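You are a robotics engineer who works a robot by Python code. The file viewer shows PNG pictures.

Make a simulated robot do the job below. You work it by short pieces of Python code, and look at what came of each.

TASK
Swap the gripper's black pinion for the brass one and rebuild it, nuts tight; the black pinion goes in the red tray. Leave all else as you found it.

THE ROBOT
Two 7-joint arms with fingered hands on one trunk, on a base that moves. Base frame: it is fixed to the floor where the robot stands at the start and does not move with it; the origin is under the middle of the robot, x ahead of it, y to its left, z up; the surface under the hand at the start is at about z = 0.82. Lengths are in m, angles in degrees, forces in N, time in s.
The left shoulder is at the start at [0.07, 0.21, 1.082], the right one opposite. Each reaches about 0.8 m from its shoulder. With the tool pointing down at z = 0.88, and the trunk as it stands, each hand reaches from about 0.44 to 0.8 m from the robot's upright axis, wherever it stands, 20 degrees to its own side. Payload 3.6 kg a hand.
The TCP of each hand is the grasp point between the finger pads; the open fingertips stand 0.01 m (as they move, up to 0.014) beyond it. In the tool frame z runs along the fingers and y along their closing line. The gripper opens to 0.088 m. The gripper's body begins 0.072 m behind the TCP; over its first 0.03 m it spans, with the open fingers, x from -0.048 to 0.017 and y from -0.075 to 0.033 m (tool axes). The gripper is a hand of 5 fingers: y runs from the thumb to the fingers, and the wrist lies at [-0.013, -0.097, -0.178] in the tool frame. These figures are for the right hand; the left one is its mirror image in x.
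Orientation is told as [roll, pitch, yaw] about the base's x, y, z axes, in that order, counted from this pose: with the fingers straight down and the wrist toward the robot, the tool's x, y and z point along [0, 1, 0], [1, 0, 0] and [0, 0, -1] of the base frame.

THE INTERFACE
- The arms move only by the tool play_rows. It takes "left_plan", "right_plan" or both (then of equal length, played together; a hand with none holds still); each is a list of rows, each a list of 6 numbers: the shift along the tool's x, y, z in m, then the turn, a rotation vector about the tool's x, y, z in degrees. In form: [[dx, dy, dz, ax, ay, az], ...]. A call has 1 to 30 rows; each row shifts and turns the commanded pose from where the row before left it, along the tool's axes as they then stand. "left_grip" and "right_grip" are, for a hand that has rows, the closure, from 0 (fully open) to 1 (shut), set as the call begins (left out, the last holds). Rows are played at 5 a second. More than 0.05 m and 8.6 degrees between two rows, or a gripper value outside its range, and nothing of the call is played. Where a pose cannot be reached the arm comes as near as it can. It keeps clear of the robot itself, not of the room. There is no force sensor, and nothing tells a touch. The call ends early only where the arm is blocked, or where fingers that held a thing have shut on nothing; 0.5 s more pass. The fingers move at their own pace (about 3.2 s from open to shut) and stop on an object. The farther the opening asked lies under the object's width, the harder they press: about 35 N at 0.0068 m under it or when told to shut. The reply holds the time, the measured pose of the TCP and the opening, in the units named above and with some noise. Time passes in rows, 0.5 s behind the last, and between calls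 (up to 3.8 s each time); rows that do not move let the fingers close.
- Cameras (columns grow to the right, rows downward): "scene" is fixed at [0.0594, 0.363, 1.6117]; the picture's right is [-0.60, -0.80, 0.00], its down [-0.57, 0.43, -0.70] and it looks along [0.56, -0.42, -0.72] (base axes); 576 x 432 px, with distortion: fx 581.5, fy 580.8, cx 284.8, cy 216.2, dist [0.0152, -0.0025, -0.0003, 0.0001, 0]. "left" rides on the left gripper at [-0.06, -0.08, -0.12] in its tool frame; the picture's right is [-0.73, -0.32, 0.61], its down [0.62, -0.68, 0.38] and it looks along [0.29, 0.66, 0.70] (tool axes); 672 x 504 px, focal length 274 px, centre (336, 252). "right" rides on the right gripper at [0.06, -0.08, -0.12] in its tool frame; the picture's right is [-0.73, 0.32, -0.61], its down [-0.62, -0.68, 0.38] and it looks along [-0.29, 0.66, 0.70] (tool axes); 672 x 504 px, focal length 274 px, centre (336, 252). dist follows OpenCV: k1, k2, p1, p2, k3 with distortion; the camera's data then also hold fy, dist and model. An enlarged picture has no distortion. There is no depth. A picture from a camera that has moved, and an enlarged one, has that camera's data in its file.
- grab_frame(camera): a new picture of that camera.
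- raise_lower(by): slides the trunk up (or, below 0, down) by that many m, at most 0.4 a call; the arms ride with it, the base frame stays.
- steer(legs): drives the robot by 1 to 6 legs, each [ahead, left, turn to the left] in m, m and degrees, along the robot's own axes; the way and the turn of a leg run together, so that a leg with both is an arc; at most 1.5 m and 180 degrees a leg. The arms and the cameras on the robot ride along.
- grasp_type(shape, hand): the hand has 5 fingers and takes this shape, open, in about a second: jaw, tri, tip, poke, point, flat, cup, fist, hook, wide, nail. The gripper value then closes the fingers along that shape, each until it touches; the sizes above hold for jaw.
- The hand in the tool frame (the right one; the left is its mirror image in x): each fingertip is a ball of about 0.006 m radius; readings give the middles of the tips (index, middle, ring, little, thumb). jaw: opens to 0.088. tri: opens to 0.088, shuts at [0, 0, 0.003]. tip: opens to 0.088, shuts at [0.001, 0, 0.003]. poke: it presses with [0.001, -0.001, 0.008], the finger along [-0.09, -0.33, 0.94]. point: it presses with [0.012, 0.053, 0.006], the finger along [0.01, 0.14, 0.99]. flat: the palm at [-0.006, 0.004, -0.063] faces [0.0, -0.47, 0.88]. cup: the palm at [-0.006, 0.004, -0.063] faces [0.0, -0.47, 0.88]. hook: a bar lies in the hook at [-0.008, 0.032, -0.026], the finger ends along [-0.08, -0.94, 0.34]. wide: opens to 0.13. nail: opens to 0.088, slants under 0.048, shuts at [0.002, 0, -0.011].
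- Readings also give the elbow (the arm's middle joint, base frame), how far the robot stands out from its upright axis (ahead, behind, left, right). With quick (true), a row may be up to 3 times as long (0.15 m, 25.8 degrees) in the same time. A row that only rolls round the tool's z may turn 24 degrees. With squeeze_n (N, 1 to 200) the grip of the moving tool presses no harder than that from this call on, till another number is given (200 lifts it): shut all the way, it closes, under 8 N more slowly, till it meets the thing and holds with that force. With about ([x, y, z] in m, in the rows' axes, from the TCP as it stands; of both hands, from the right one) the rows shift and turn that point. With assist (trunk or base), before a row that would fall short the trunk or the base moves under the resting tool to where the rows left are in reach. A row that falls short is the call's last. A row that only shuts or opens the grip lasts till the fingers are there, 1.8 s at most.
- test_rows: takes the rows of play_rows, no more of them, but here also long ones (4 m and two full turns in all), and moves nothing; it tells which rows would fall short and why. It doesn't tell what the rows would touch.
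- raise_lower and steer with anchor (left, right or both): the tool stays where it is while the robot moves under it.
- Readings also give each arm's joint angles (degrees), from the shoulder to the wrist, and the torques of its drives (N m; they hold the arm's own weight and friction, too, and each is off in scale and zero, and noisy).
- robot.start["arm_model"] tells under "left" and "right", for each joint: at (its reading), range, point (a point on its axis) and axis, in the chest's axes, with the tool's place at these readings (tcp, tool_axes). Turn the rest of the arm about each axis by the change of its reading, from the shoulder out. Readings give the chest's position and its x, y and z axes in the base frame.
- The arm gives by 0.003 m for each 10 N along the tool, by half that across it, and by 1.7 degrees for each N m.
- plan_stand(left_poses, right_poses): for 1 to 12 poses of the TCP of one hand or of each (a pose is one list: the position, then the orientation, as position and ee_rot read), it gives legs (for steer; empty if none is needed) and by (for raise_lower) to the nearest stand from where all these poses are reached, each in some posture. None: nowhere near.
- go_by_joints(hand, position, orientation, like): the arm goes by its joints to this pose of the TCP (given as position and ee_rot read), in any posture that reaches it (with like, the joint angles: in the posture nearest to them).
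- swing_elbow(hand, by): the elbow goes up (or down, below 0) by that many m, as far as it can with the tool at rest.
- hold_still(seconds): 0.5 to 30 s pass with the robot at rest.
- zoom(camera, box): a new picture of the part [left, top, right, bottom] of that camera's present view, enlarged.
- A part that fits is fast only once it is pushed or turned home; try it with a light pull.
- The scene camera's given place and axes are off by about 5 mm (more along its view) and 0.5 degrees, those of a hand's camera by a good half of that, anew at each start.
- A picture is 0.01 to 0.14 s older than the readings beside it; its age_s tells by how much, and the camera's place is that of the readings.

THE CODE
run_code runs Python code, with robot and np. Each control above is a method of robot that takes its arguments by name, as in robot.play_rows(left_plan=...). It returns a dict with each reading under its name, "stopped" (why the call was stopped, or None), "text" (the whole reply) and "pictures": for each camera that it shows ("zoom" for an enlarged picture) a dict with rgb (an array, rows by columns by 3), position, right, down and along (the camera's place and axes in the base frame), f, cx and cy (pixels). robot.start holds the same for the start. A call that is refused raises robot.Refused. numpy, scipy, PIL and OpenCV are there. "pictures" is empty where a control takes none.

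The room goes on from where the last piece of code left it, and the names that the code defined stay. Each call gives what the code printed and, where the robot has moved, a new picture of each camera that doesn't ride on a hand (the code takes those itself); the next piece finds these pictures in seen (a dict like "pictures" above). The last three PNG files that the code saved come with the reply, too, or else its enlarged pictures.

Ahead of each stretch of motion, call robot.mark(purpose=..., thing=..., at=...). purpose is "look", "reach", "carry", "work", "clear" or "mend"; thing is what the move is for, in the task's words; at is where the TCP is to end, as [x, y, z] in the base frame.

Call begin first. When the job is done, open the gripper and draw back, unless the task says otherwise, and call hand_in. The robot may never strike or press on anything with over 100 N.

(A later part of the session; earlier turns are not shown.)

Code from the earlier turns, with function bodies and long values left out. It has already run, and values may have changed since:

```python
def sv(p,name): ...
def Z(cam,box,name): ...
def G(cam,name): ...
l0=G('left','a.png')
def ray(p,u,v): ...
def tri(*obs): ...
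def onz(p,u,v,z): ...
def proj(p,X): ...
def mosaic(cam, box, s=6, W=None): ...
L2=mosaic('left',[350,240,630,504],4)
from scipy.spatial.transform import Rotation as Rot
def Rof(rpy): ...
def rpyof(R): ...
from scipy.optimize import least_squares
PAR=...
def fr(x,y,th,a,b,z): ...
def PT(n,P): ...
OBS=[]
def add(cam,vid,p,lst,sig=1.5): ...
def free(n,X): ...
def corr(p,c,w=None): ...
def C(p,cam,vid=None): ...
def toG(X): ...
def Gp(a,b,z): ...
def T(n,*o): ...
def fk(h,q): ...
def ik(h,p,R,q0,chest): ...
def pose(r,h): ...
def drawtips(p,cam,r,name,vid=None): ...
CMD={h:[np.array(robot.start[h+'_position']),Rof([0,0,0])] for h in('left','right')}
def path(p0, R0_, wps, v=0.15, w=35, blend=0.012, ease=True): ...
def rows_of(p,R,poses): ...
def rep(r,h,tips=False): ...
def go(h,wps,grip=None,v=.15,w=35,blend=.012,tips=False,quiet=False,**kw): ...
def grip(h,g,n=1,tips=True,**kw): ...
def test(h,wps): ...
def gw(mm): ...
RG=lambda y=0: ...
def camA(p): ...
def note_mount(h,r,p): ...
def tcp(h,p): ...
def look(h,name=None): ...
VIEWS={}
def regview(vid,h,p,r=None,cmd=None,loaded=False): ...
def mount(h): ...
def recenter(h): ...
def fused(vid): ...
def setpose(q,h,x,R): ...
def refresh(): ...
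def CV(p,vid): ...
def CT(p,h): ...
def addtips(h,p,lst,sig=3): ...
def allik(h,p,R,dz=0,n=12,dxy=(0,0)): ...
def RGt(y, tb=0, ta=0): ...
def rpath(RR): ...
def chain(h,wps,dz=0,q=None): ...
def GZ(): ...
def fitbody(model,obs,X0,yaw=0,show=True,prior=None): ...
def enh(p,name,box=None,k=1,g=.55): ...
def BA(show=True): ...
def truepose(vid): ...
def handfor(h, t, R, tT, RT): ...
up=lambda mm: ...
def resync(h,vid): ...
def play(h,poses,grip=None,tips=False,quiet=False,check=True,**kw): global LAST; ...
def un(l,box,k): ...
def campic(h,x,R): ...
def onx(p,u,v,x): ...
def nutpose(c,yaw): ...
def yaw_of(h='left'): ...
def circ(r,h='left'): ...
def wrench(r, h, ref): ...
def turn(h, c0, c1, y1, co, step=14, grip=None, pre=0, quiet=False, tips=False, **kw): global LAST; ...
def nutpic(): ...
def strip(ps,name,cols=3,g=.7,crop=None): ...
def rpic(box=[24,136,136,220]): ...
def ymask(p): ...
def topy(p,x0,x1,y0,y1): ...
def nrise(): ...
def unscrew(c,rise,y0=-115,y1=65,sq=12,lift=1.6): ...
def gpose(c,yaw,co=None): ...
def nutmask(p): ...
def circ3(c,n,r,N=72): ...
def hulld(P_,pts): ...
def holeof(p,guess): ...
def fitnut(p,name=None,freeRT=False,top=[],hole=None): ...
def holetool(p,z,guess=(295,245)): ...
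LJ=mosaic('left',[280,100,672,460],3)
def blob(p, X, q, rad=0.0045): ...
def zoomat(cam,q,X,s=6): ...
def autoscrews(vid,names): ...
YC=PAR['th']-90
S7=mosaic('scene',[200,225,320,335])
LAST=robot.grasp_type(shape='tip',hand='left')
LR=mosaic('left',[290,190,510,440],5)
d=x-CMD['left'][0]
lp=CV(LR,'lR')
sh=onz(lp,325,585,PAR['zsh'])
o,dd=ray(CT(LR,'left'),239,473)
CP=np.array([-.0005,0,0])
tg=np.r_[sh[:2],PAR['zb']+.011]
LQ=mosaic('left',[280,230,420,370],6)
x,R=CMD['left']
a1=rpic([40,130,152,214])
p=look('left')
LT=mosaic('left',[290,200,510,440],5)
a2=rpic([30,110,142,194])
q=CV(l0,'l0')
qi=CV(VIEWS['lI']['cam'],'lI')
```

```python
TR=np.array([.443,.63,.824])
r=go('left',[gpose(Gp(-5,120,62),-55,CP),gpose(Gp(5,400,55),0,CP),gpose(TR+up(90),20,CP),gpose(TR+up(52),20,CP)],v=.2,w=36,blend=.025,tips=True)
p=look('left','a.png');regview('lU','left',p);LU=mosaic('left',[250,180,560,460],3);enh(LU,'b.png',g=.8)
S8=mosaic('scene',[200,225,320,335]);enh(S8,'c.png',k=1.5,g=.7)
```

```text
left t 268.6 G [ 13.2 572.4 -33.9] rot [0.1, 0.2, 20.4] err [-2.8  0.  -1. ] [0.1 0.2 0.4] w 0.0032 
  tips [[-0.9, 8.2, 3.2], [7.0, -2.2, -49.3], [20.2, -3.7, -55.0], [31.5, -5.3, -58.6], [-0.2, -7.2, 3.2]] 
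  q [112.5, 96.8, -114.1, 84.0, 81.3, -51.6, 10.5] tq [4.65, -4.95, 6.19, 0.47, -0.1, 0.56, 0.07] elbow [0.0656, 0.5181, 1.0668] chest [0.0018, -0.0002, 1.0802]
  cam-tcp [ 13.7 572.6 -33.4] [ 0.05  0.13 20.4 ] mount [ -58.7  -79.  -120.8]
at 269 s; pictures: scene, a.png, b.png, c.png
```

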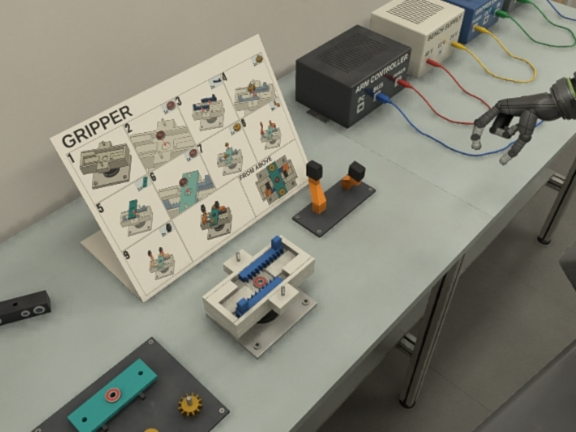

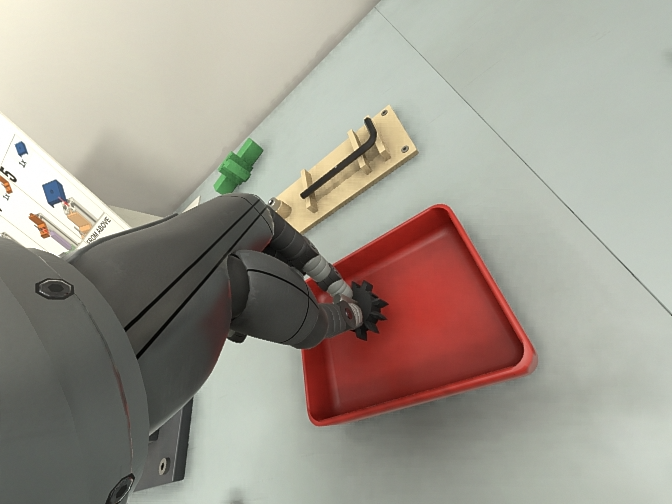

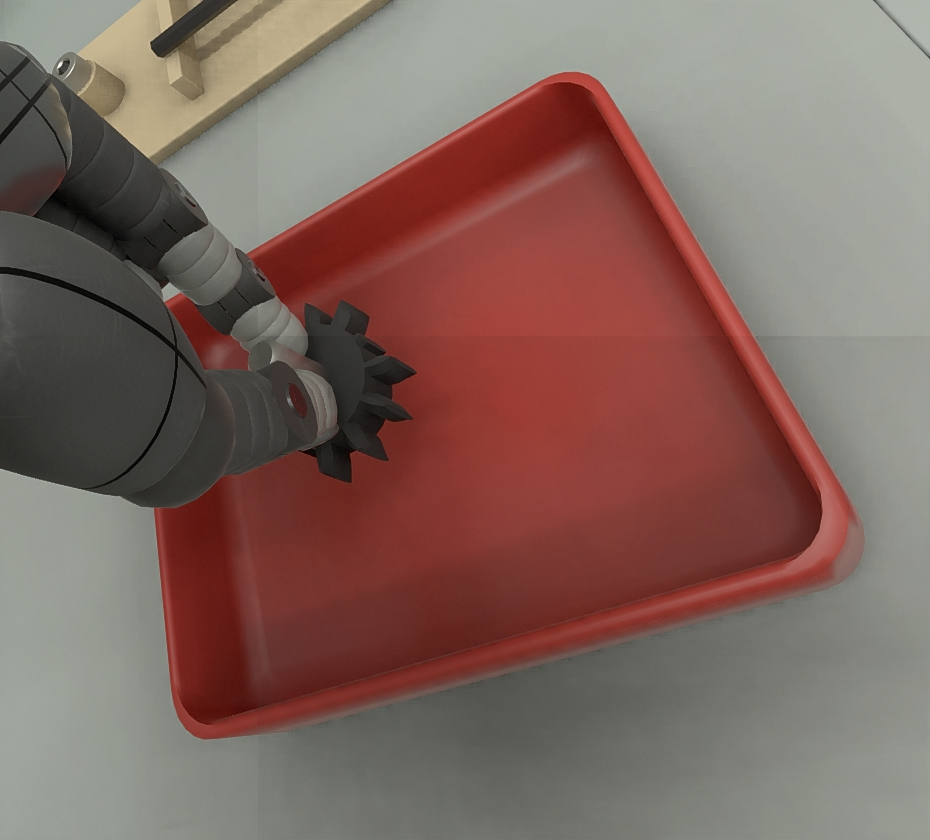

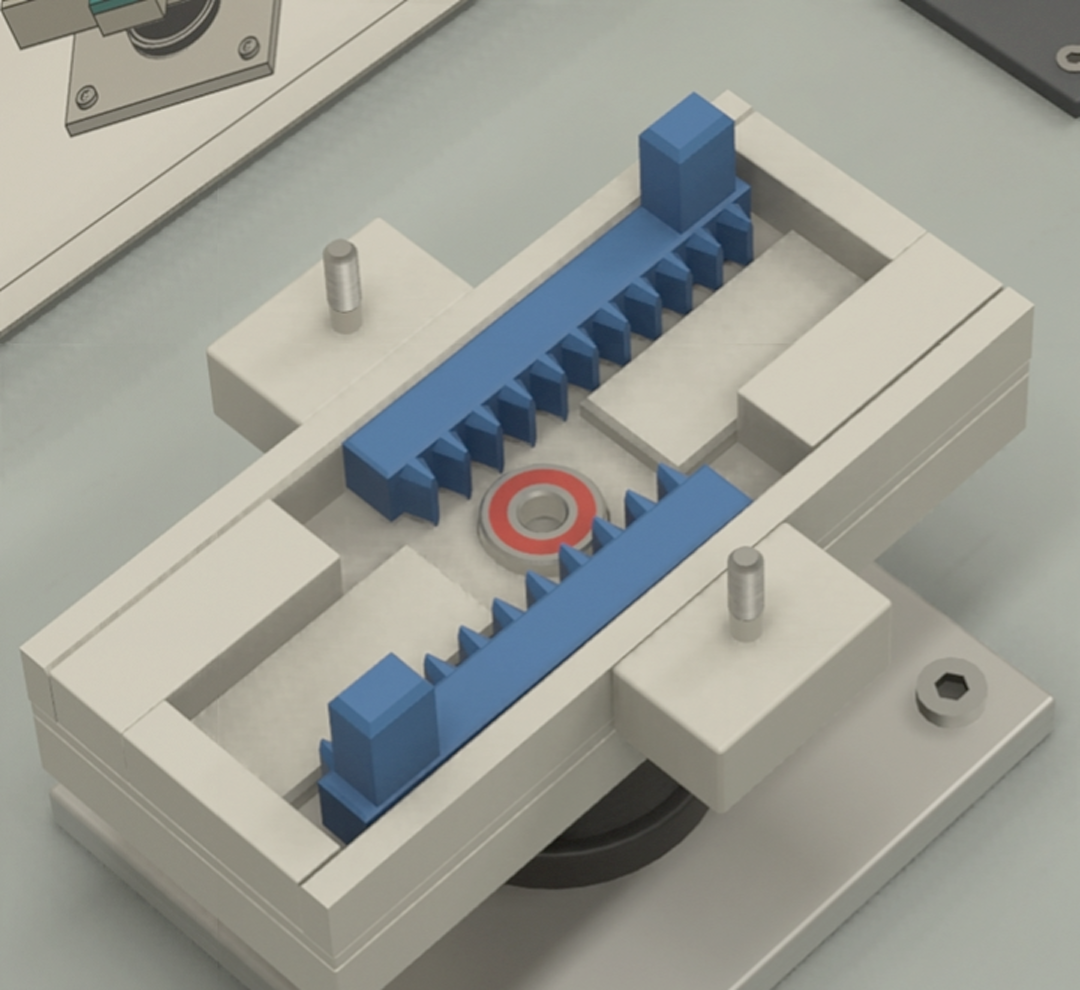

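```python
x,R=CMD['left']
r=go('left',[(x-up(22),R)],v=.04,tips=True);a=nutpic()
robot.mark(purpose='clear',thing='black pinion',at=(x+up(20)).tolist())
r=grip('left',gw(34),1,tips=False);b=nutpic();strip([a,b],'a.png',2)
add('left','lT',LT,[(('stud',-1,0),741,371),(('stud',1,0),153,787),(('body',-1,-1),450,75),(('rs',-1,1),213,171)],1.3);BA(False)
lt=CV(LT,'lT');s8=C(S8,'scene');s7=C(S7,'scene')
def S(p,u,v): return (p,(u+.5)/1.5-.5,(v+.5)/1.5-.5)
T('bearing',(lt,535,644),S(s8,542,511))
T('near rack end',(lt,541,433),S(s8,708,465));T('far rack end outer',(lt,386,862),S(s8,344,446))
T('near post top',(lt,805,955),S(s8,392,654));T('near post top',(lt,951,1047),S(s8,369,706))
zt=PAR['zb']+.0165
for nm,p_,l in(('far now',s8,[(649,127),(694,93),(725,115),(680,149)]),('near now',s8,[(339,689),(392,654),(421,678),(369,712)]),('far before',s7,[(640,134),(685,100),(716,122),(671,156)]),('near before',s7,[(330,696),(383,660),(412,685),(360,719)])):
    print(nm,np.mean([toG(onz(*S(p_,u,v),zt)) for u,v in l],0))
print('near teeth',[toG(onz(lt,u,v,PAR['zb']-.003))[:2].tolist() for u,v in[(525,483),(549,529),(576,577),(604,629),(634,683),(665,740),(698,800),(734,865)]])
print('near teeth sc',[toG(onz(*S(s8,u,v),PAR['zb']-.003))[:2].tolist() for u,v in[(658,465),(626,491),(593,517),(560,544),(527,571),(493,598)]])
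print('far teeth sc',[toG(onz(*S(s8,u,v),PAR['zb']-.003))[:2].tolist() for u,v in[(437,488),(470,461),(503,435),(535,410),(567,385),(599,359)]])
print('far teeth bottom',[toG(tri((lt,*a_),S(s8,*b_))[0]).tolist() for a_,b_ in[((514,777),(439,524)),((489,724),(471,498)),((467,676),(504,471))]])
```

```text
left t 269.8 G [ 11.7 571.8 -55.8] rot [0.2, 0.2, 20.4] err [-4.3 -0.6 -0.9] [0.2 0.2 0.4] w 0.0033 
  tips [[-0.9, 8.2, 3.2], [7.0, -2.2, -49.3], [20.2, -3.7, -55.0], [31.5, -5.3, -58.6], [-0.7, -7.8, 3.3]] 
  q [110.3, 96.5, -116.2, 83.7, 81.6, -47.3, 11.2] tq [4.74, -4.52, 6.16, 0.23, -0.06, 0.59, 0.03] elbow [0.0656, 0.5181, 1.0668] chest [0.0018, -0.0002, 1.0802]
left t 271.6 G [ 11.6 571.8 -55.6] rot [0.2, 0.2, 20.4] err [-4.4 -0.6 -0.7] [0.2 0.2 0.4] w 0.0321 
bearing [-0.3  0.8 -9.6] [0.5198 0.0638 0.8993] [0.0, 0.0]
near rack end [-18.5 -21.4  -1.7] [0.5054 0.039  0.9072] [0.0001, 0.0001]
far rack end outer [32.2 16.4 -5.5] [0.5493 0.0845 0.9034] [0.0001, 0.0001]
near post top [-20.3  53.6  21.3] [0.4914 0.1127 0.9302] [0.0002, 0.0002]
near post top [-28.8  65.9  27.8] [0.4811 0.1234 0.9367] [0.0003, 0.0003]
far now [ 27.125 -64.175  16.5  ]
near now [-20.525  56.575  16.5  ]
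far before [ 27.1 -61.9  16.5]
near before [-20.425  58.475  16.5  ]
near teeth [[-12.5, -17.0], [-12.2, -9.0], [-12.2, -1.1], [-12.0, 7.0], [-11.9, 14.9], [-11.8, 22.9], [-11.7, 30.7], [-11.6, 38.8]]
near teeth sc [[-11.6, -16.3], [-11.5, -8.6], [-11.3, -0.9], [-11.2, 7.0], [-11.1, 14.8], [-11.0, 22.7]]
far teeth sc [[12.5, 12.9], [12.5, 5.0], [12.4, -2.8], [12.3, -10.4], [12.1, -18.1], [12.1, -26.0]]
far teeth bottom [[12.3, 13.5, -12.4], [12.7, 5.2, -13.4], [12.0, -2.1, -12.1]]
at 272 s; pictures: scene, a.png
```

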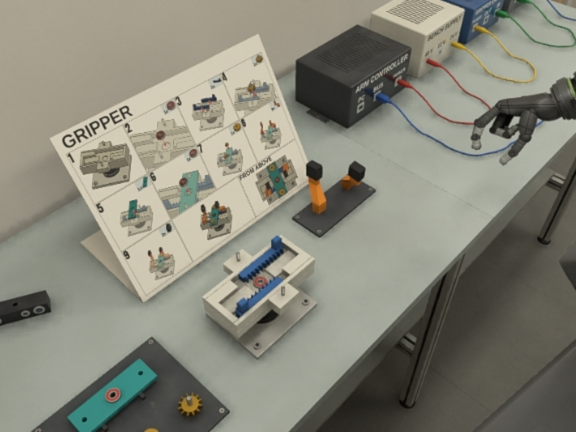

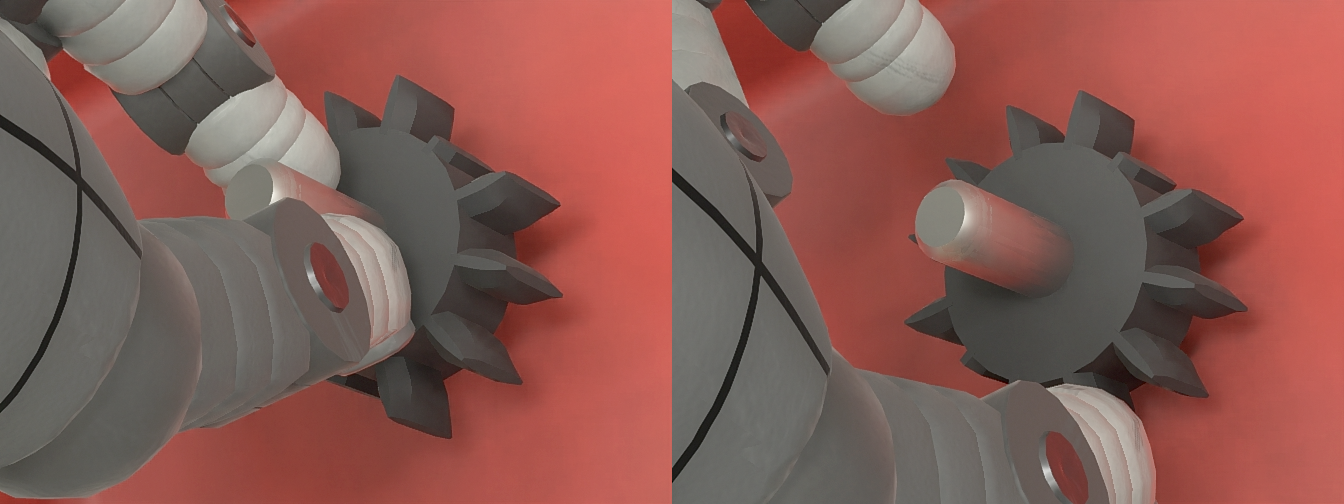

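```python
def phase(p,tips,z,c=None):
    P_=np.array([toG(onz(p,u,v,z))[:2] for u,v in tips])
    if c is None:
        s=np.linalg.lstsq(np.c_[2*P_,np.ones(len(P_))],(P_**2).sum(1),rcond=None)[0];c=s[:2]
    d=P_-c;an=np.arctan2(d[:,1],d[:,0]);ph=np.degrees(np.angle(np.exp(12j*an).mean()))/12
    print('centre',np.round(c,1),'r',np.linalg.norm(d,axis=1).round(1),'phase',round(ph,1));return ph
pb=phase(CV(L2,'l0'),[(675,434),(689,399),(724,378),(770,377),(816,395),(851,431),(862,473),(847,511),(808,532),(760,531),(713,509),(683,473)],PAR['zb']-.0622)
phase(CV(LJ,'lJ'),[(423,402),(442,360),(478,330),(527,317),(572,323),(605,352),(612,396),(591,441),(549,472),(498,482),(452,470),(426,440)],PAR['zb']-.0622)
phase(CV(LR,'lR'),[(386,491),(332,525),(445,491),(521,583),(515,664),(478,719)],PAR['zb']-.0005,np.array([-.3,-.5]))
Yp=YC-(11.7-pb);Yp+=30*np.round((-35-Yp)/30);print(Yp)
BR=PT('brass',PAR).copy();off=GZ()@np.array([-.002,0,-.0006])
robot.mark(purpose='reach',thing='brass pinion',at=(BR-up(4.5)).tolist())
x,R=CMD['left']
r=go('left',[(x+up(25),R)],v=.1,quiet=True)
r=go('left',[gpose(Gp(5,530,0),12,CP),gpose(BR+up(48)+GZ()@[.005,.03,0],Yp+4,CP),gpose(BR+up(13)-off,Yp,CP)],grip=gw(20),v=.2,w=36,blend=.015,tips=True)
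p=look('left');regview('lV','left',p);autoscrews('lV',[('ls',1,-1),('ls',-1,-1)]);LV=mosaic('left',[290,230,430,370],6);enh(LV,'a.png',g=.8);sv(p,'b.png')
```

```text
centre [-49.9 192. ] r [17.3 17.4 17.5 17.4 17.5 17.5 17.4 17.4 17.4 17.4 17.6 17.5] phase 6.9
centre [-50.1 192. ] r [17.3 17.3 17.3 17.1 17.5 17.4 17.3 17.4 17.2 17.2 17.4 17.5] phase 7.2
centre [-0.3 -0.5] r [17.2 17.1 17.  17.1 17.3 16.9] phase 9.9
-25.38953532244541
left t 275.6 G [-48.4 191.7 -32.6] rot [-0.3, 0.1, -25.0] err [-1.  -0.6  0.1] [-0.3  0.1  0.4] w 0.0194 
  tips [[0.5, 15.9, 3.6], [7.2, -2.8, -40.4], [20.5, -6.3, -46.7], [31.5, -7.7, -52.2], [0.3, -16.7, 2.5]] 
  q [111.9, 78.0, -119.5, 130.8, 67.2, -48.9, 36.1] tq [7.23, -2.74, 5.78, 0.29, -0.25, 0.5, 0.07] elbow [0.1582, 0.5034, 1.0992] chest [0.0025, 0.0004, 1.0825]
  cam-tcp [-48.2 191.  -32.6] [ -0.24   0.16 -24.93] mount [ -59.6  -78.6 -120.5]
('ls', 1, -1) [  5.3 -17.4]; ('ls', -1, -1) [1.4 1.1];
at 276 s; pictures: scene, a.png, b.png
```

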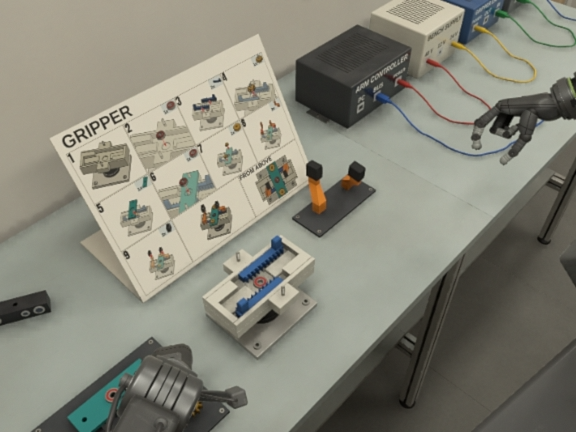

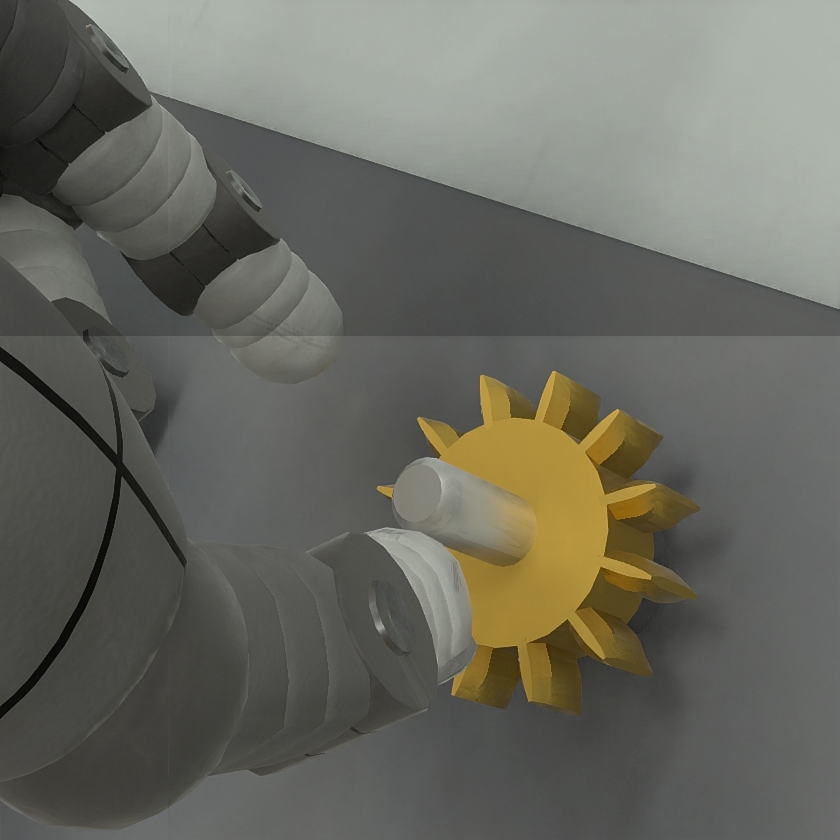

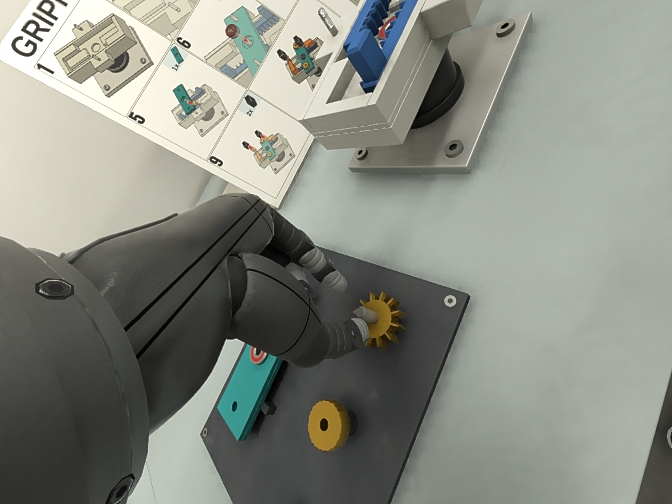

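```python
OBS[:]=[o for o in OBS if not(o[1]=='lV' and o[3]==('ls',1,-1))]
add('left','lV',LV,[('brass',417,493)],1.5);add('left','lV',p,[(('ls',1,1),205.3,432.3),(('screw',-1,1),452.5,147.5),(('screw',-1,-1),504,27.5)],.8)
BA(False);x,R=truepose('lV');d=x-CMD['left'][0];lv=CV(LV,'lV');BR=PT('brass',PAR).copy()
sh=onz(lv,417,493,BR[2]);print(toG(x),toG(sh),toG(BR))
phase(lv,[(376,488),(417,417),(481,375),(555,371),(618,409),(654,484),(651,574),(607,657),(532,702),(451,695)],PAR['zb']-.0622)
CP=np.array([-.0003,0,0])
r=go('left',[gpose(sh-up(4.6)-d,Yp,CP)],v=.04)
r=grip('left',1,1,squeeze_n=10)
p=look('left');regview('lW','left',p,loaded=True);LW=mosaic('left',[280,230,420,370],6);enh(LW,'a.png',g=.8)
```

```text
[-47.7 191.7 -32.3] [-49.8 192.  -46.1] [-49.8 192.  -46.1]
centre [-50.1 192. ] r [17.4 17.5 17.5 17.4 17.5 17.4 17.3 17.5 17.5 17.4] phase 7.2
left t 276.8 G [-49.9 191.5 -51.4] rot [-0.3, 0.1, -25.0] err [-0.6 -1.4 -0.3] [-0.3  0.1  0.4] w 0.0194 
left t 278.5 G [-49.8 191.3 -51.5] rot [-0.4, 0.0, -25.0] err [-0.5 -1.6 -0.4] [-0.4  0.   0.4] w 0.0019 
  tips [[-0.9, 6.3, 4.0], [7.6, -2.9, -44.7], [21.4, -6.2, -50.7], [30.2, -5.2, -55.8], [-0.1, -8.6, 1.9]] 
  q [109.0, 78.1, -120.5, 130.9, 63.1, -46.7, 38.0] tq [7.83, -2.23, 5.33, 0.4, -0.1, 0.29, 0.02] elbow [0.1544, 0.5038, 1.0978] chest [0.0027, 0.0003, 1.0825]
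  cam-tcp [-49.4 192.1 -50.8] [ -0.22   0.04 -24.98] mount [ -58.4  -79.4 -121. ]
at 278 s; pictures: scene, a.png
```

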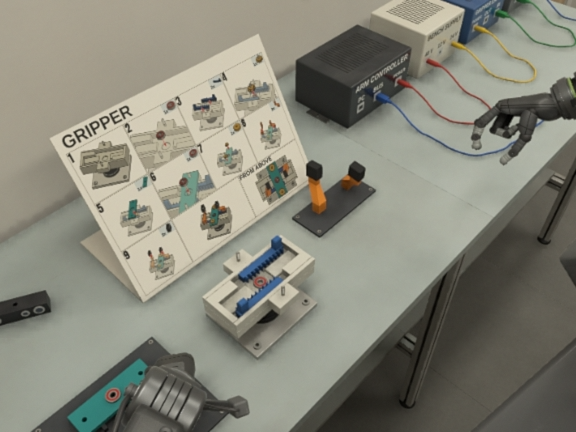

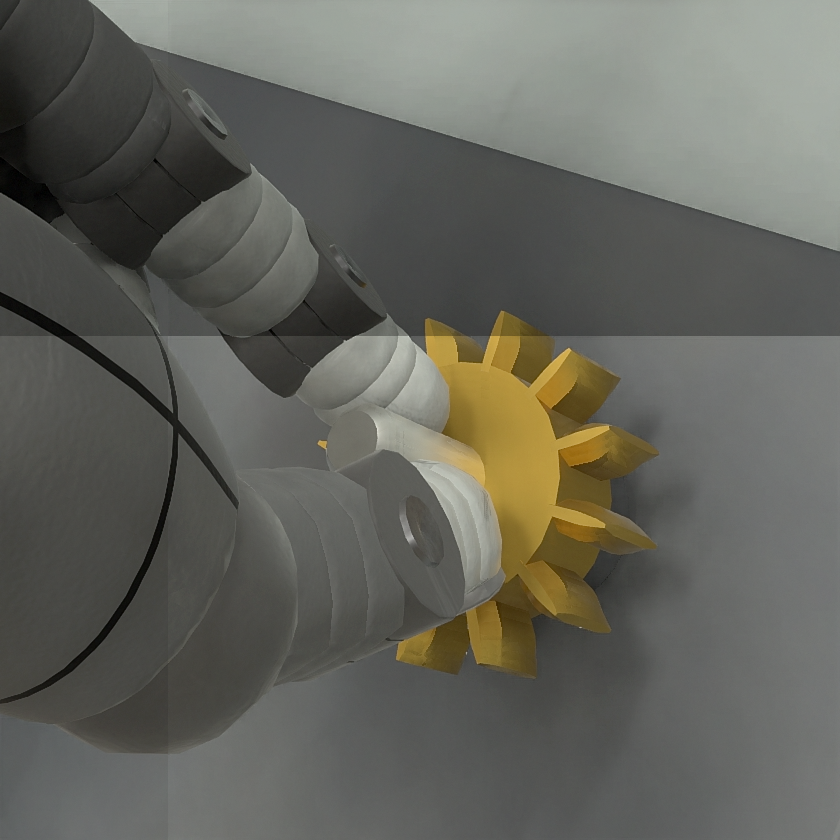

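```python
robot.mark(purpose='carry',thing='brass pinion',at=Gp(0,0,10.5).tolist())
x,R=CMD['left']
r=go('left',[(x+up(12),R)],v=.03,quiet=True);a=nutpic();assert nutmask(a).sum()>15000
r=go('left',[gpose(Gp(-48,180,10),Yp-8,CP),gpose(Gp(-25,110,60),Yp-30,CP),gpose(Gp(0,8,62),YC,CP),gpose(Gp(0,0,31),YC,CP)],v=.13,w=30,blend=.015,tips=True)
p=look('left');regview('lX','left',p);LX=mosaic('left',[290,190,480,400],6);enh(LX,'a.png',g=.8);RX=mosaic('right',[10,120,180,230],6);enh(RX,'b.png',g=.8)
regview('rX','right',RX)
```

```text
left t 282.7 G [ 0.8 -1.6 31. ] rot [-0.1, 0.3, -80.3] err [ 0.5 -1.6  0. ] [-0.1  0.3  0.3] w 0.0017 
  tips [[-0.9, 6.3, 4.0], [7.3, -1.3, -48.6], [20.9, -4.1, -55.0], [31.6, -5.1, -59.0], [-0.1, -8.6, 1.9]] 
  q [103.1, 38.7, -101.4, 94.5, 118.8, -53.7, -32.7] tq [14.27, -0.26, 6.49, -0.68, 0.28, 0.52, 0.06] elbow [0.3213, 0.3804, 1.1351] chest [0.002, -0.0004, 1.0811]
  cam-tcp [ 0.2  1.1 30.5] [-2.000e-02  2.800e-01 -8.024e+01] mount [ -59.8  -82.1 -119.8]
at 283 s; pictures: scene, a.png, b.png
```

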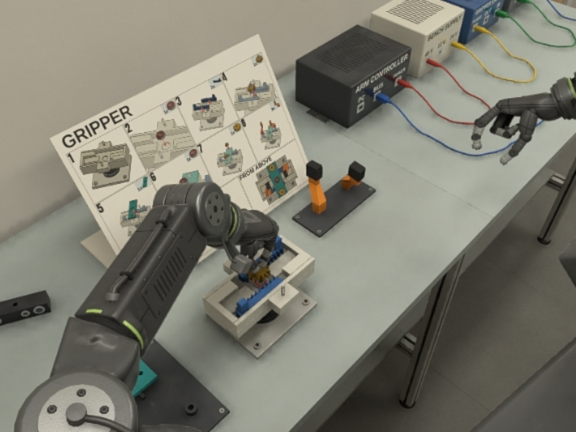

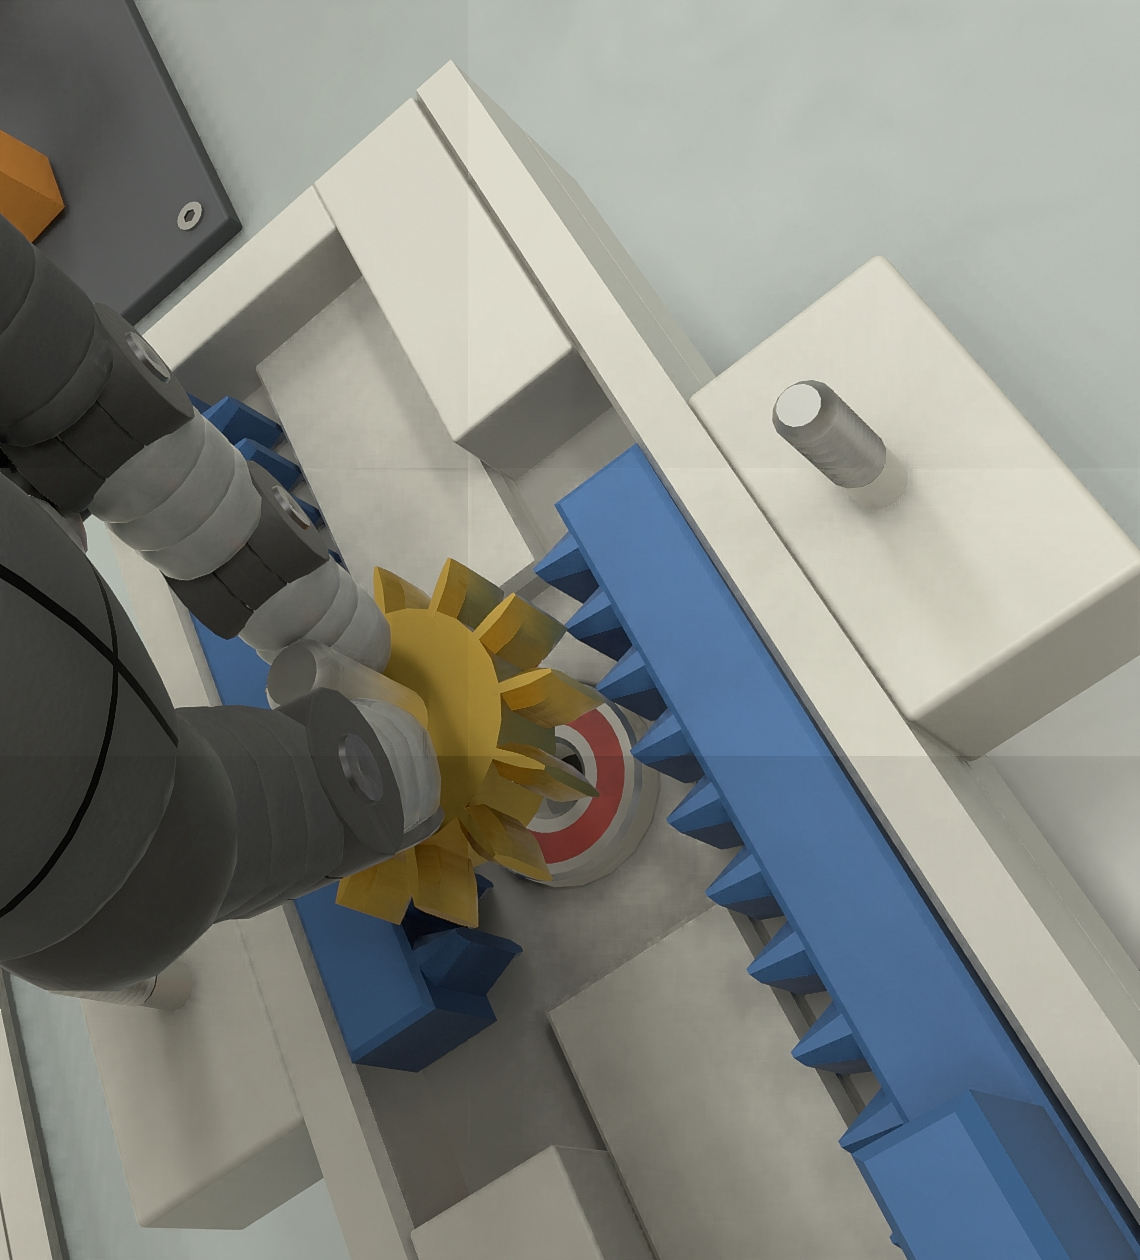

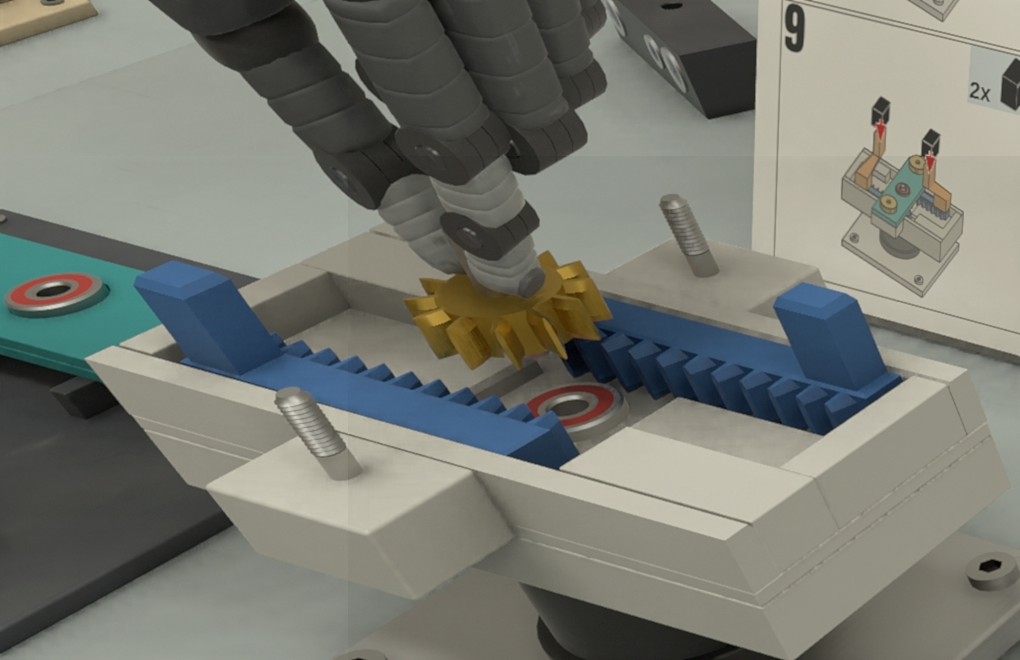

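```python
add('left','lX',LX,[(('stud',-1,0),798,406),(('body',-1,-1),451,60),(('rs',-1,1),189,216)],1.4)
add('right','rX',RX,[(('stud',-1,0),288,393),(('stud',1,0),670,198),(('body',-1,1),86,358),(('body',-1,-1),728,540),(('body',1,-1),966,369),(('screw',-1,-1),992,567)],1.4) if 0 else None
add('right','rX',RX,[(('stud',-1,0),288,393),(('stud',1,0),670,198),(('body',-1,1),86,358),(('body',-1,-1),728,540),(('body',1,-1),966,369),(('screw',1,-1),991,567)],1.4)
BA(False)
def fitgear(obs,X0,ph0,TT=10.,freeT=False):
    def pts(x):
        R=GZ()@Rot.from_rotvec([x[3],x[4],0],degrees=True).as_matrix();t=X0+GZ()@x[:3]/1e3;an=np.radians(ph0+x[5]+30*np.arange(12))
        ring=np.c_[17.42*np.cos(an),17.42*np.sin(an),0*an]
        return dict(t=t+ring@R.T/1e3,b=t+(ring-[0,0,TT+x[6]])@R.T/1e3,s=t+np.array([[0,0,16.1]])@R.T/1e3),t,R
    def f(x):
        P_=pts(x)[0];r=[]
        for p,d in obs:
            for k,l in d.items():
                uv=proj(p,P_[k])
                for q in l: e=uv-q;r+=list(e[np.linalg.norm(e,axis=1).argmin()]/1.3)
        return np.r_[r,x[6]/(3 if freeT else .001),x[2]/.7]
    s=least_squares(f,np.zeros(7),loss='soft_l1');_,t,R=pts(s.x)
    print('gear top',toG(t),'lean',s.x[3:5].round(1),'phase',round(ph0+s.x[5],1),'T',round(TT+s.x[6],2),'stub',toG(t-R[:,2]*.016),'res',(s.fun*1.3).round().astype(int).tolist());return t,R,ph0+s.x[5]
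fitgear([(CV(LV,'lV'),dict(t=[(376,488),(417,417),(481,375),(555,371),(618,409),(654,484),(651,574)],b=[(663,436),(699,509),(697,597),(654,676),(581,715),(506,709)],s=[(417,493)]))],Gp(-50,192,-62.2),7,freeT=True)
lx=CV(LX,'lX');x,R=truepose('lX');print(toG(x),rpyof(R))
tP,RP,php=fitgear([(lx,dict(t=[(376,567),(450,558),(513,594),(552,671),(546,768),(335,902)],b=[(503,590),(565,628),(599,795),(551,881),(478,927),(401,925)],s=[(292,672)])),
  (CV(RX,'rX'),dict(t=[(403,299),(418,280),(549,252),(580,261)],b=[(612,319),(567,359),(520,367),(471,369),(441,361)]))],Gp(.5,1,toG(x)[2]-11.3),11.7)
print('near teeth',[toG(onz(lx,u,v,PAR['zb']-.0025))[:2].tolist() for u,v in[(534,571),(564,628),(596,688),(631,751),(667,821),(706,893),(747,971)]])
T('bearing',(CV(LT,'lT'),535,644),(CV(RX,'rX'),572,406),S(C(S8,'scene'),542,511))
```

```text
gear top [-50.  191.9 -62.5] lean [0.1 0.4] phase 7.1 T 10.63 stub [-50.1 191.9 -78.4] res [0, 0, 0, 1, 0, 0, -2, -1, -1, 0, 0, 0, -1, 2, 1, 0, 2, -1, 0, 0, -1, -1, 0, 1, -1, 1, 2, 0, 0, 0]
[ 0.8 -0.1 30.5] [-5.47834523e-02  3.13564767e-01 -8.02479306e+01]
gear top [ 0.9  1.  18.6] lean [ 2.7 -0.7] phase 13.7 T 10.0 stub [1.1 1.8 2.6] res [1, 1, 0, 1, 2, 0, -1, -1, -1, -1, 4, 2, -1, 1, 1, -1, -1, -1, 0, -2, -2, 0, -3, -1, 4, 6, 1, 1, 1, -2, 0, -1, 1, 1, 0, -1, -1, -1, -1, 2, 1, 1, -3, -3, 0, -1]
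near teeth [[-12.4, -16.6], [-12.4, -8.7], [-12.3, -0.8], [-12.3, 7.0], [-12.1, 15.1], [-12.1, 23.0], [-11.9, 30.9]]
bearing [  0.6  -0.2 -11.7] [0.5208 0.063  0.8973] [0.0003, 0.0002, 0.0001]
at 283 s; pictures: none, as the robot has not moved
```

```python
tP,RP,php=fitgear([(lx,dict(t=[(376,567),(450,558),(513,594),(552,671),(546,768),(335,902)],b=[(503,590),(565,628),(599,795),(551,881),(478,927),(401,925)],s=[(293,674)])),
  (CV(RX,'rX'),dict(t=[(403,299),(418,280),(549,252),(580,261)],b=[(612,319),(567,359),(520,367),(471,369),(441,361)]))],Gp(.5,1,19),11.7,TT=10.6)
pp,Rp=handfor('left',tP,RP,Gp(.3,-.6,-.5),GZ()@Rot.from_euler('z',11.7-php,degrees=True).as_matrix());print(toG(pp),rpyof(Rp))
r=go('left',[(pp+up(14),Rp),(pp+up(7),Rp)],v=.015,w=8,blend=.001,tips=True)
p=look('left');regview('lY','left',p);LY=mosaic('left',[290,190,480,400],6);enh(LY,'a.png',g=.8);RY=mosaic('right',[10,120,180,230],6);enh(RY,'b.png',g=.8)
```

```text
gear top [ 0.9  1.  18.9] lean [ 2.2 -0.9] phase 13.4 T 10.6 stub [1.1 1.6 2.9] res [-1, -1, -1, -1, 1, 0, -2, -1, -2, 0, 1, 1, 1, 2, 3, 0, 1, 1, 1, -1, -1, 0, -2, -1, 2, 4, 0, 0, 2, -2, -1, -2, 1, -1, 1, 0, 0, 0, -1, 3, 1, 2, -2, -1, 0, 0]
[-0.1 -1.1 11.6] [ -0.8588956   -2.23799192 -82.32053778]
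left t 284.1 G [-0.5 -2.1 19.5] rot [-1.0, -2.1, -81.9] err [-0.4 -1.   0.9] [-0.1  0.1  0.4] w 0.0021 
  tips [[-0.9, 6.3, 4.0], [7.3, -1.3, -48.6], [20.9, -4.1, -55.0], [31.6, -5.1, -59.0], [-0.3, -9.5, 1.5]] 
  q [100.7, 39.3, -101.2, 93.8, 121.1, -52.3, -37.1] tq [13.49, -0.14, 5.99, -1.41, 0.03, 0.41, -0.04] elbow [0.3206, 0.3803, 1.1231] chest [0.0016, -0.0004, 1.0813]
  cam-tcp [-1.1 -1.3 19.4] [ -0.84  -2.   -81.81] mount [ -60.1  -79.9 -120.3]
at 284 s; pictures: scene, a.png, b.png
```

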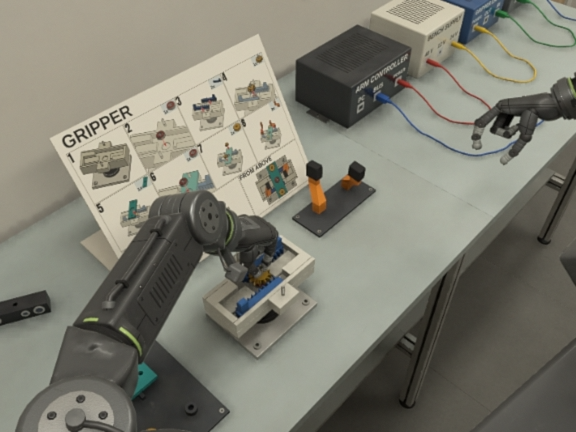

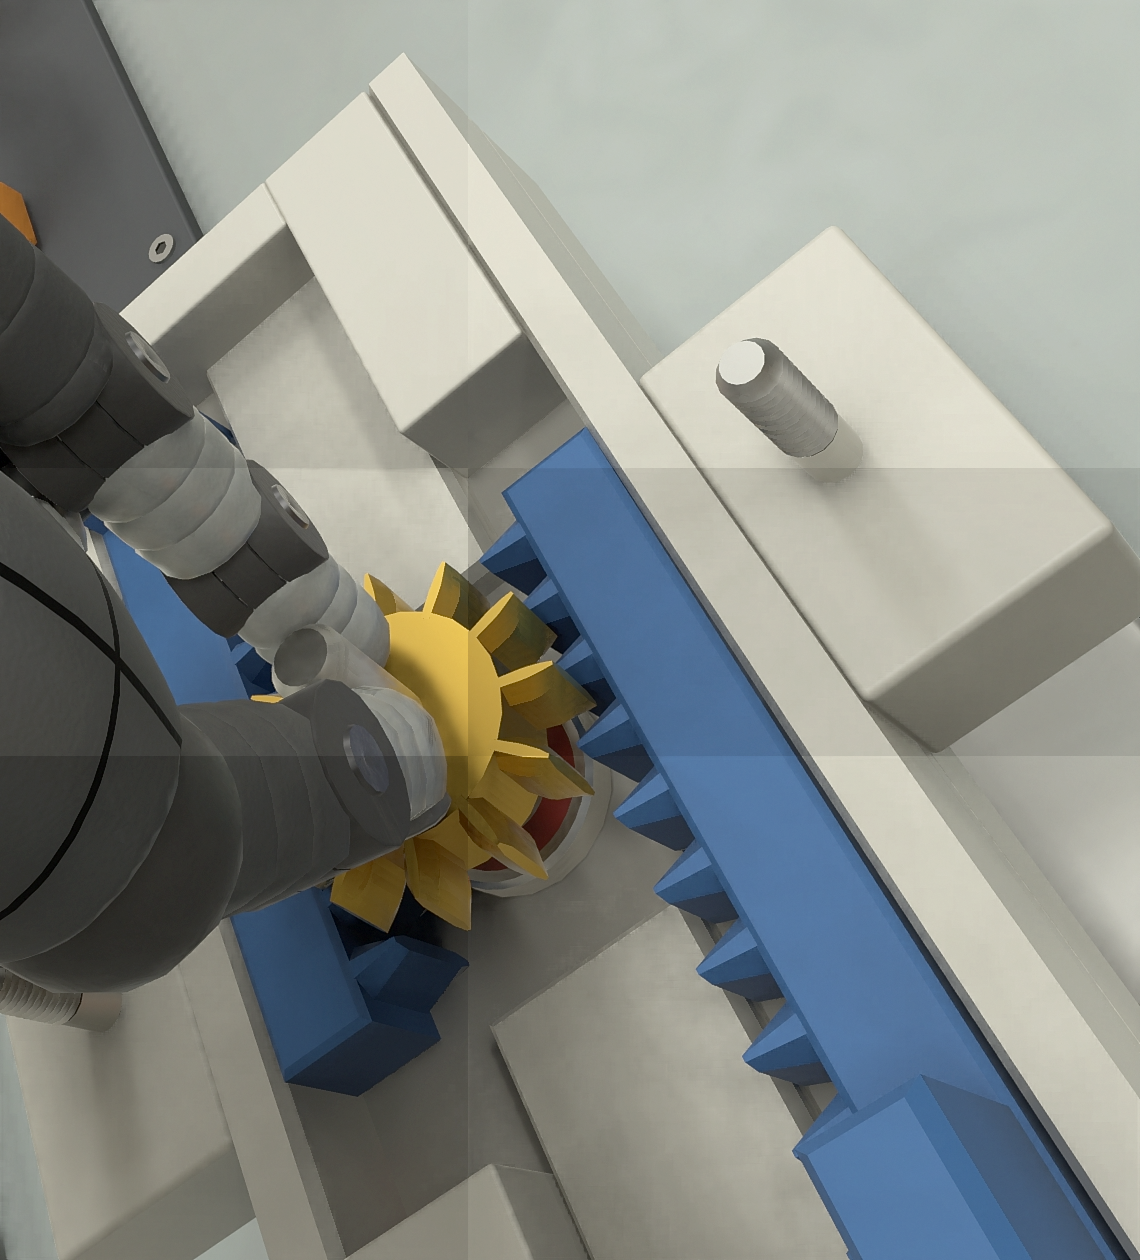

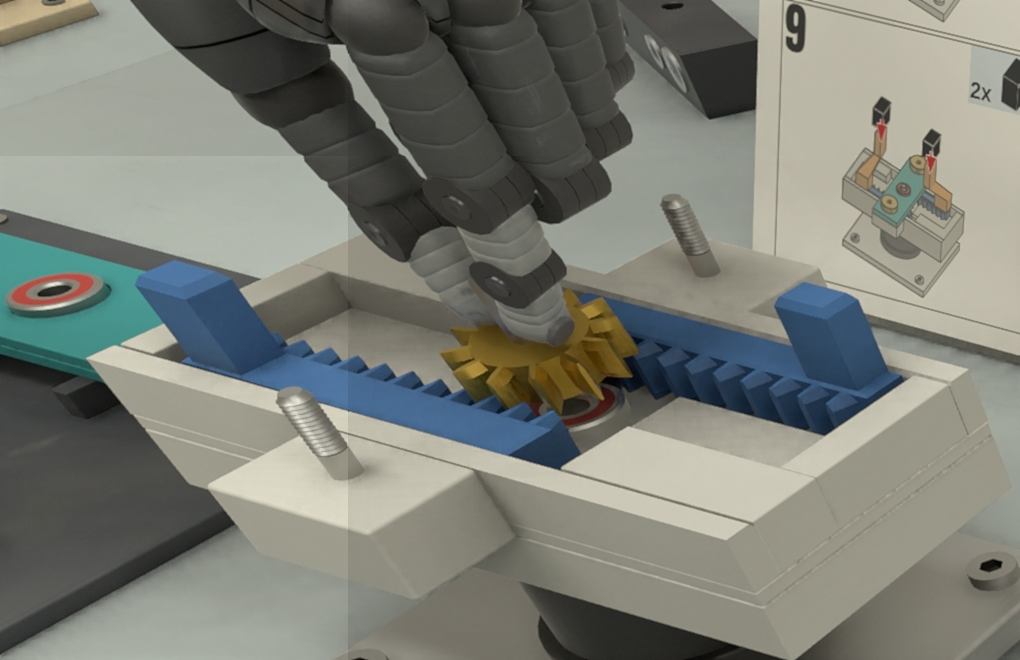

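```python
add('left','lY',LY,[(('stud',-1,0),742,362),(('body',-1,-1),404,52),(('rs',-1,1),161,248)],1.4)
regview('rY','right',RY);add('right','rY',RY,[(('stud',-1,0),289,393),(('stud',1,0),671,198),(('body',-1,1),87,358),(('body',-1,-1),729,540),(('body',1,-1),967,369),(('screw',1,-1),992,567)],1.4)
BA(False);x,R=truepose('lY');print(toG(x),rpyof(R))
tP,RP,php=fitgear([(CV(LY,'lY'),dict(t=[(365,574),(443,562),(511,592),(552,662),(549,758),(251,698),(329,900)],b=[(596,704),(594,794),(546,877),(471,930),(387,932)],s=[(300,656)])),
  (CV(RY,'rY'),dict(t=[(440,356),(450,328),(602,297)],b=[(637,354),(603,398),(558,411)]))],Gp(0,0,8),11.7,TT=10.6)
S9=mosaic('scene',[215,245,311,317]);enh(S9,'a.png',k=2,g=.8);enh(RY,'b.png',[400,240,700,460],4,.8)
```

```text
[ 0.2 -1.4 18.9] [ -0.90140284  -2.05103956 -81.82384096]
gear top [ 0.2 -0.7  8.1] lean [ 2.  -6.6] phase 16.2 T 10.6 stub [ 2.1 -0.2 -7.8] res [0, -1, 0, -1, 0, 0, -1, 0, -2, -3, 0, -1, 1, 1, 1, 0, 1, 0, 2, 2, -2, 0, -1, 1, 2, 3, -2, -4, 0, -1, 0, 0, 4, -1, 0, 2, 2, 4, 0, 0]
at 284 s; pictures: a.png, b.png
```

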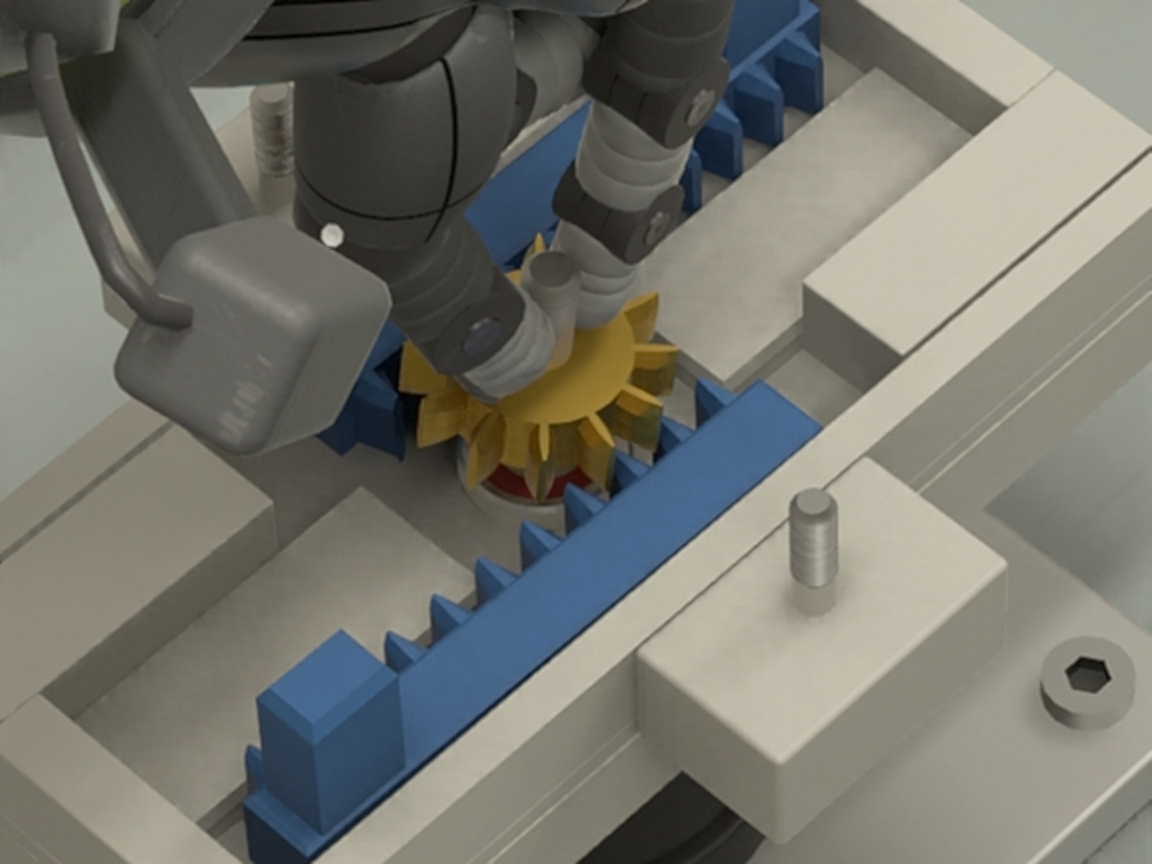

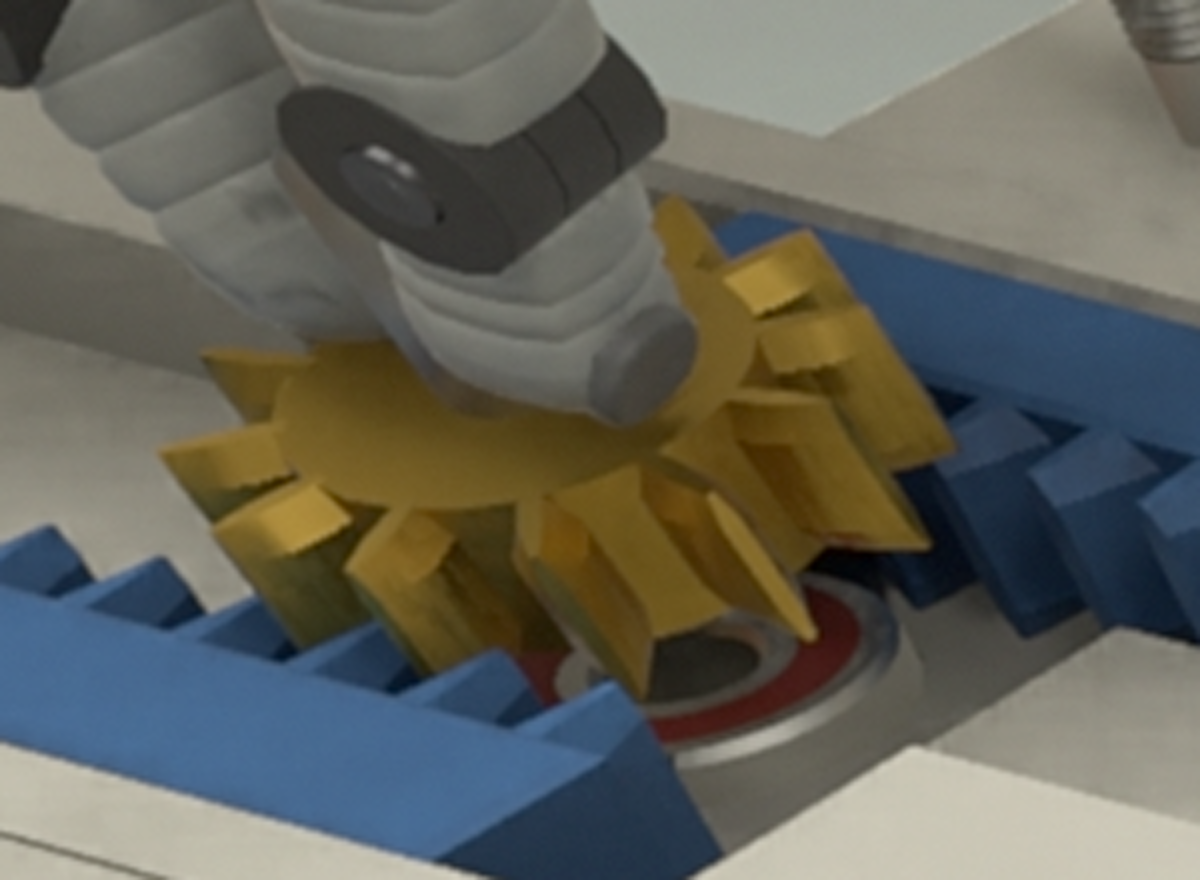

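```python
robot.mark(purpose='mend',thing='brass pinion',at=Gp(0,-1,10.5).tolist())
x,R=CMD['left']
r=play('left',[(x+up(1.5),R),(x+up(3.2)+GZ()@[0,-.0007,0],R)])
def both(tag,box=[290,190,480,400],rbox=[10,120,180,230]):
    p=look('left');regview('l'+tag,'left',p);L_=mosaic('left',box,6);R_=mosaic('right',rbox,6);regview('r'+tag,'right',R_);return L_,R_
LZ,RZ=both('Z');enh(LZ,'a.png',g=.8);S9=mosaic('scene',[215,245,311,317]);enh(S9,'b.png',k=2,g=.8)
```

```text
left t 285.0 G [ 0.8 -3.1 21.2] rot [-1.0, -2.1, -81.9] err [ 0.8 -1.3 -0.5] [-0.1  0.1  0.4] w 0.002 
  cam-tcp [ 1.6 -3.1 21.3] [ -0.91  -1.94 -81.83] mount [ -58.4  -79.1 -120.7]
at 285 s; pictures: scene, a.png, b.png
```

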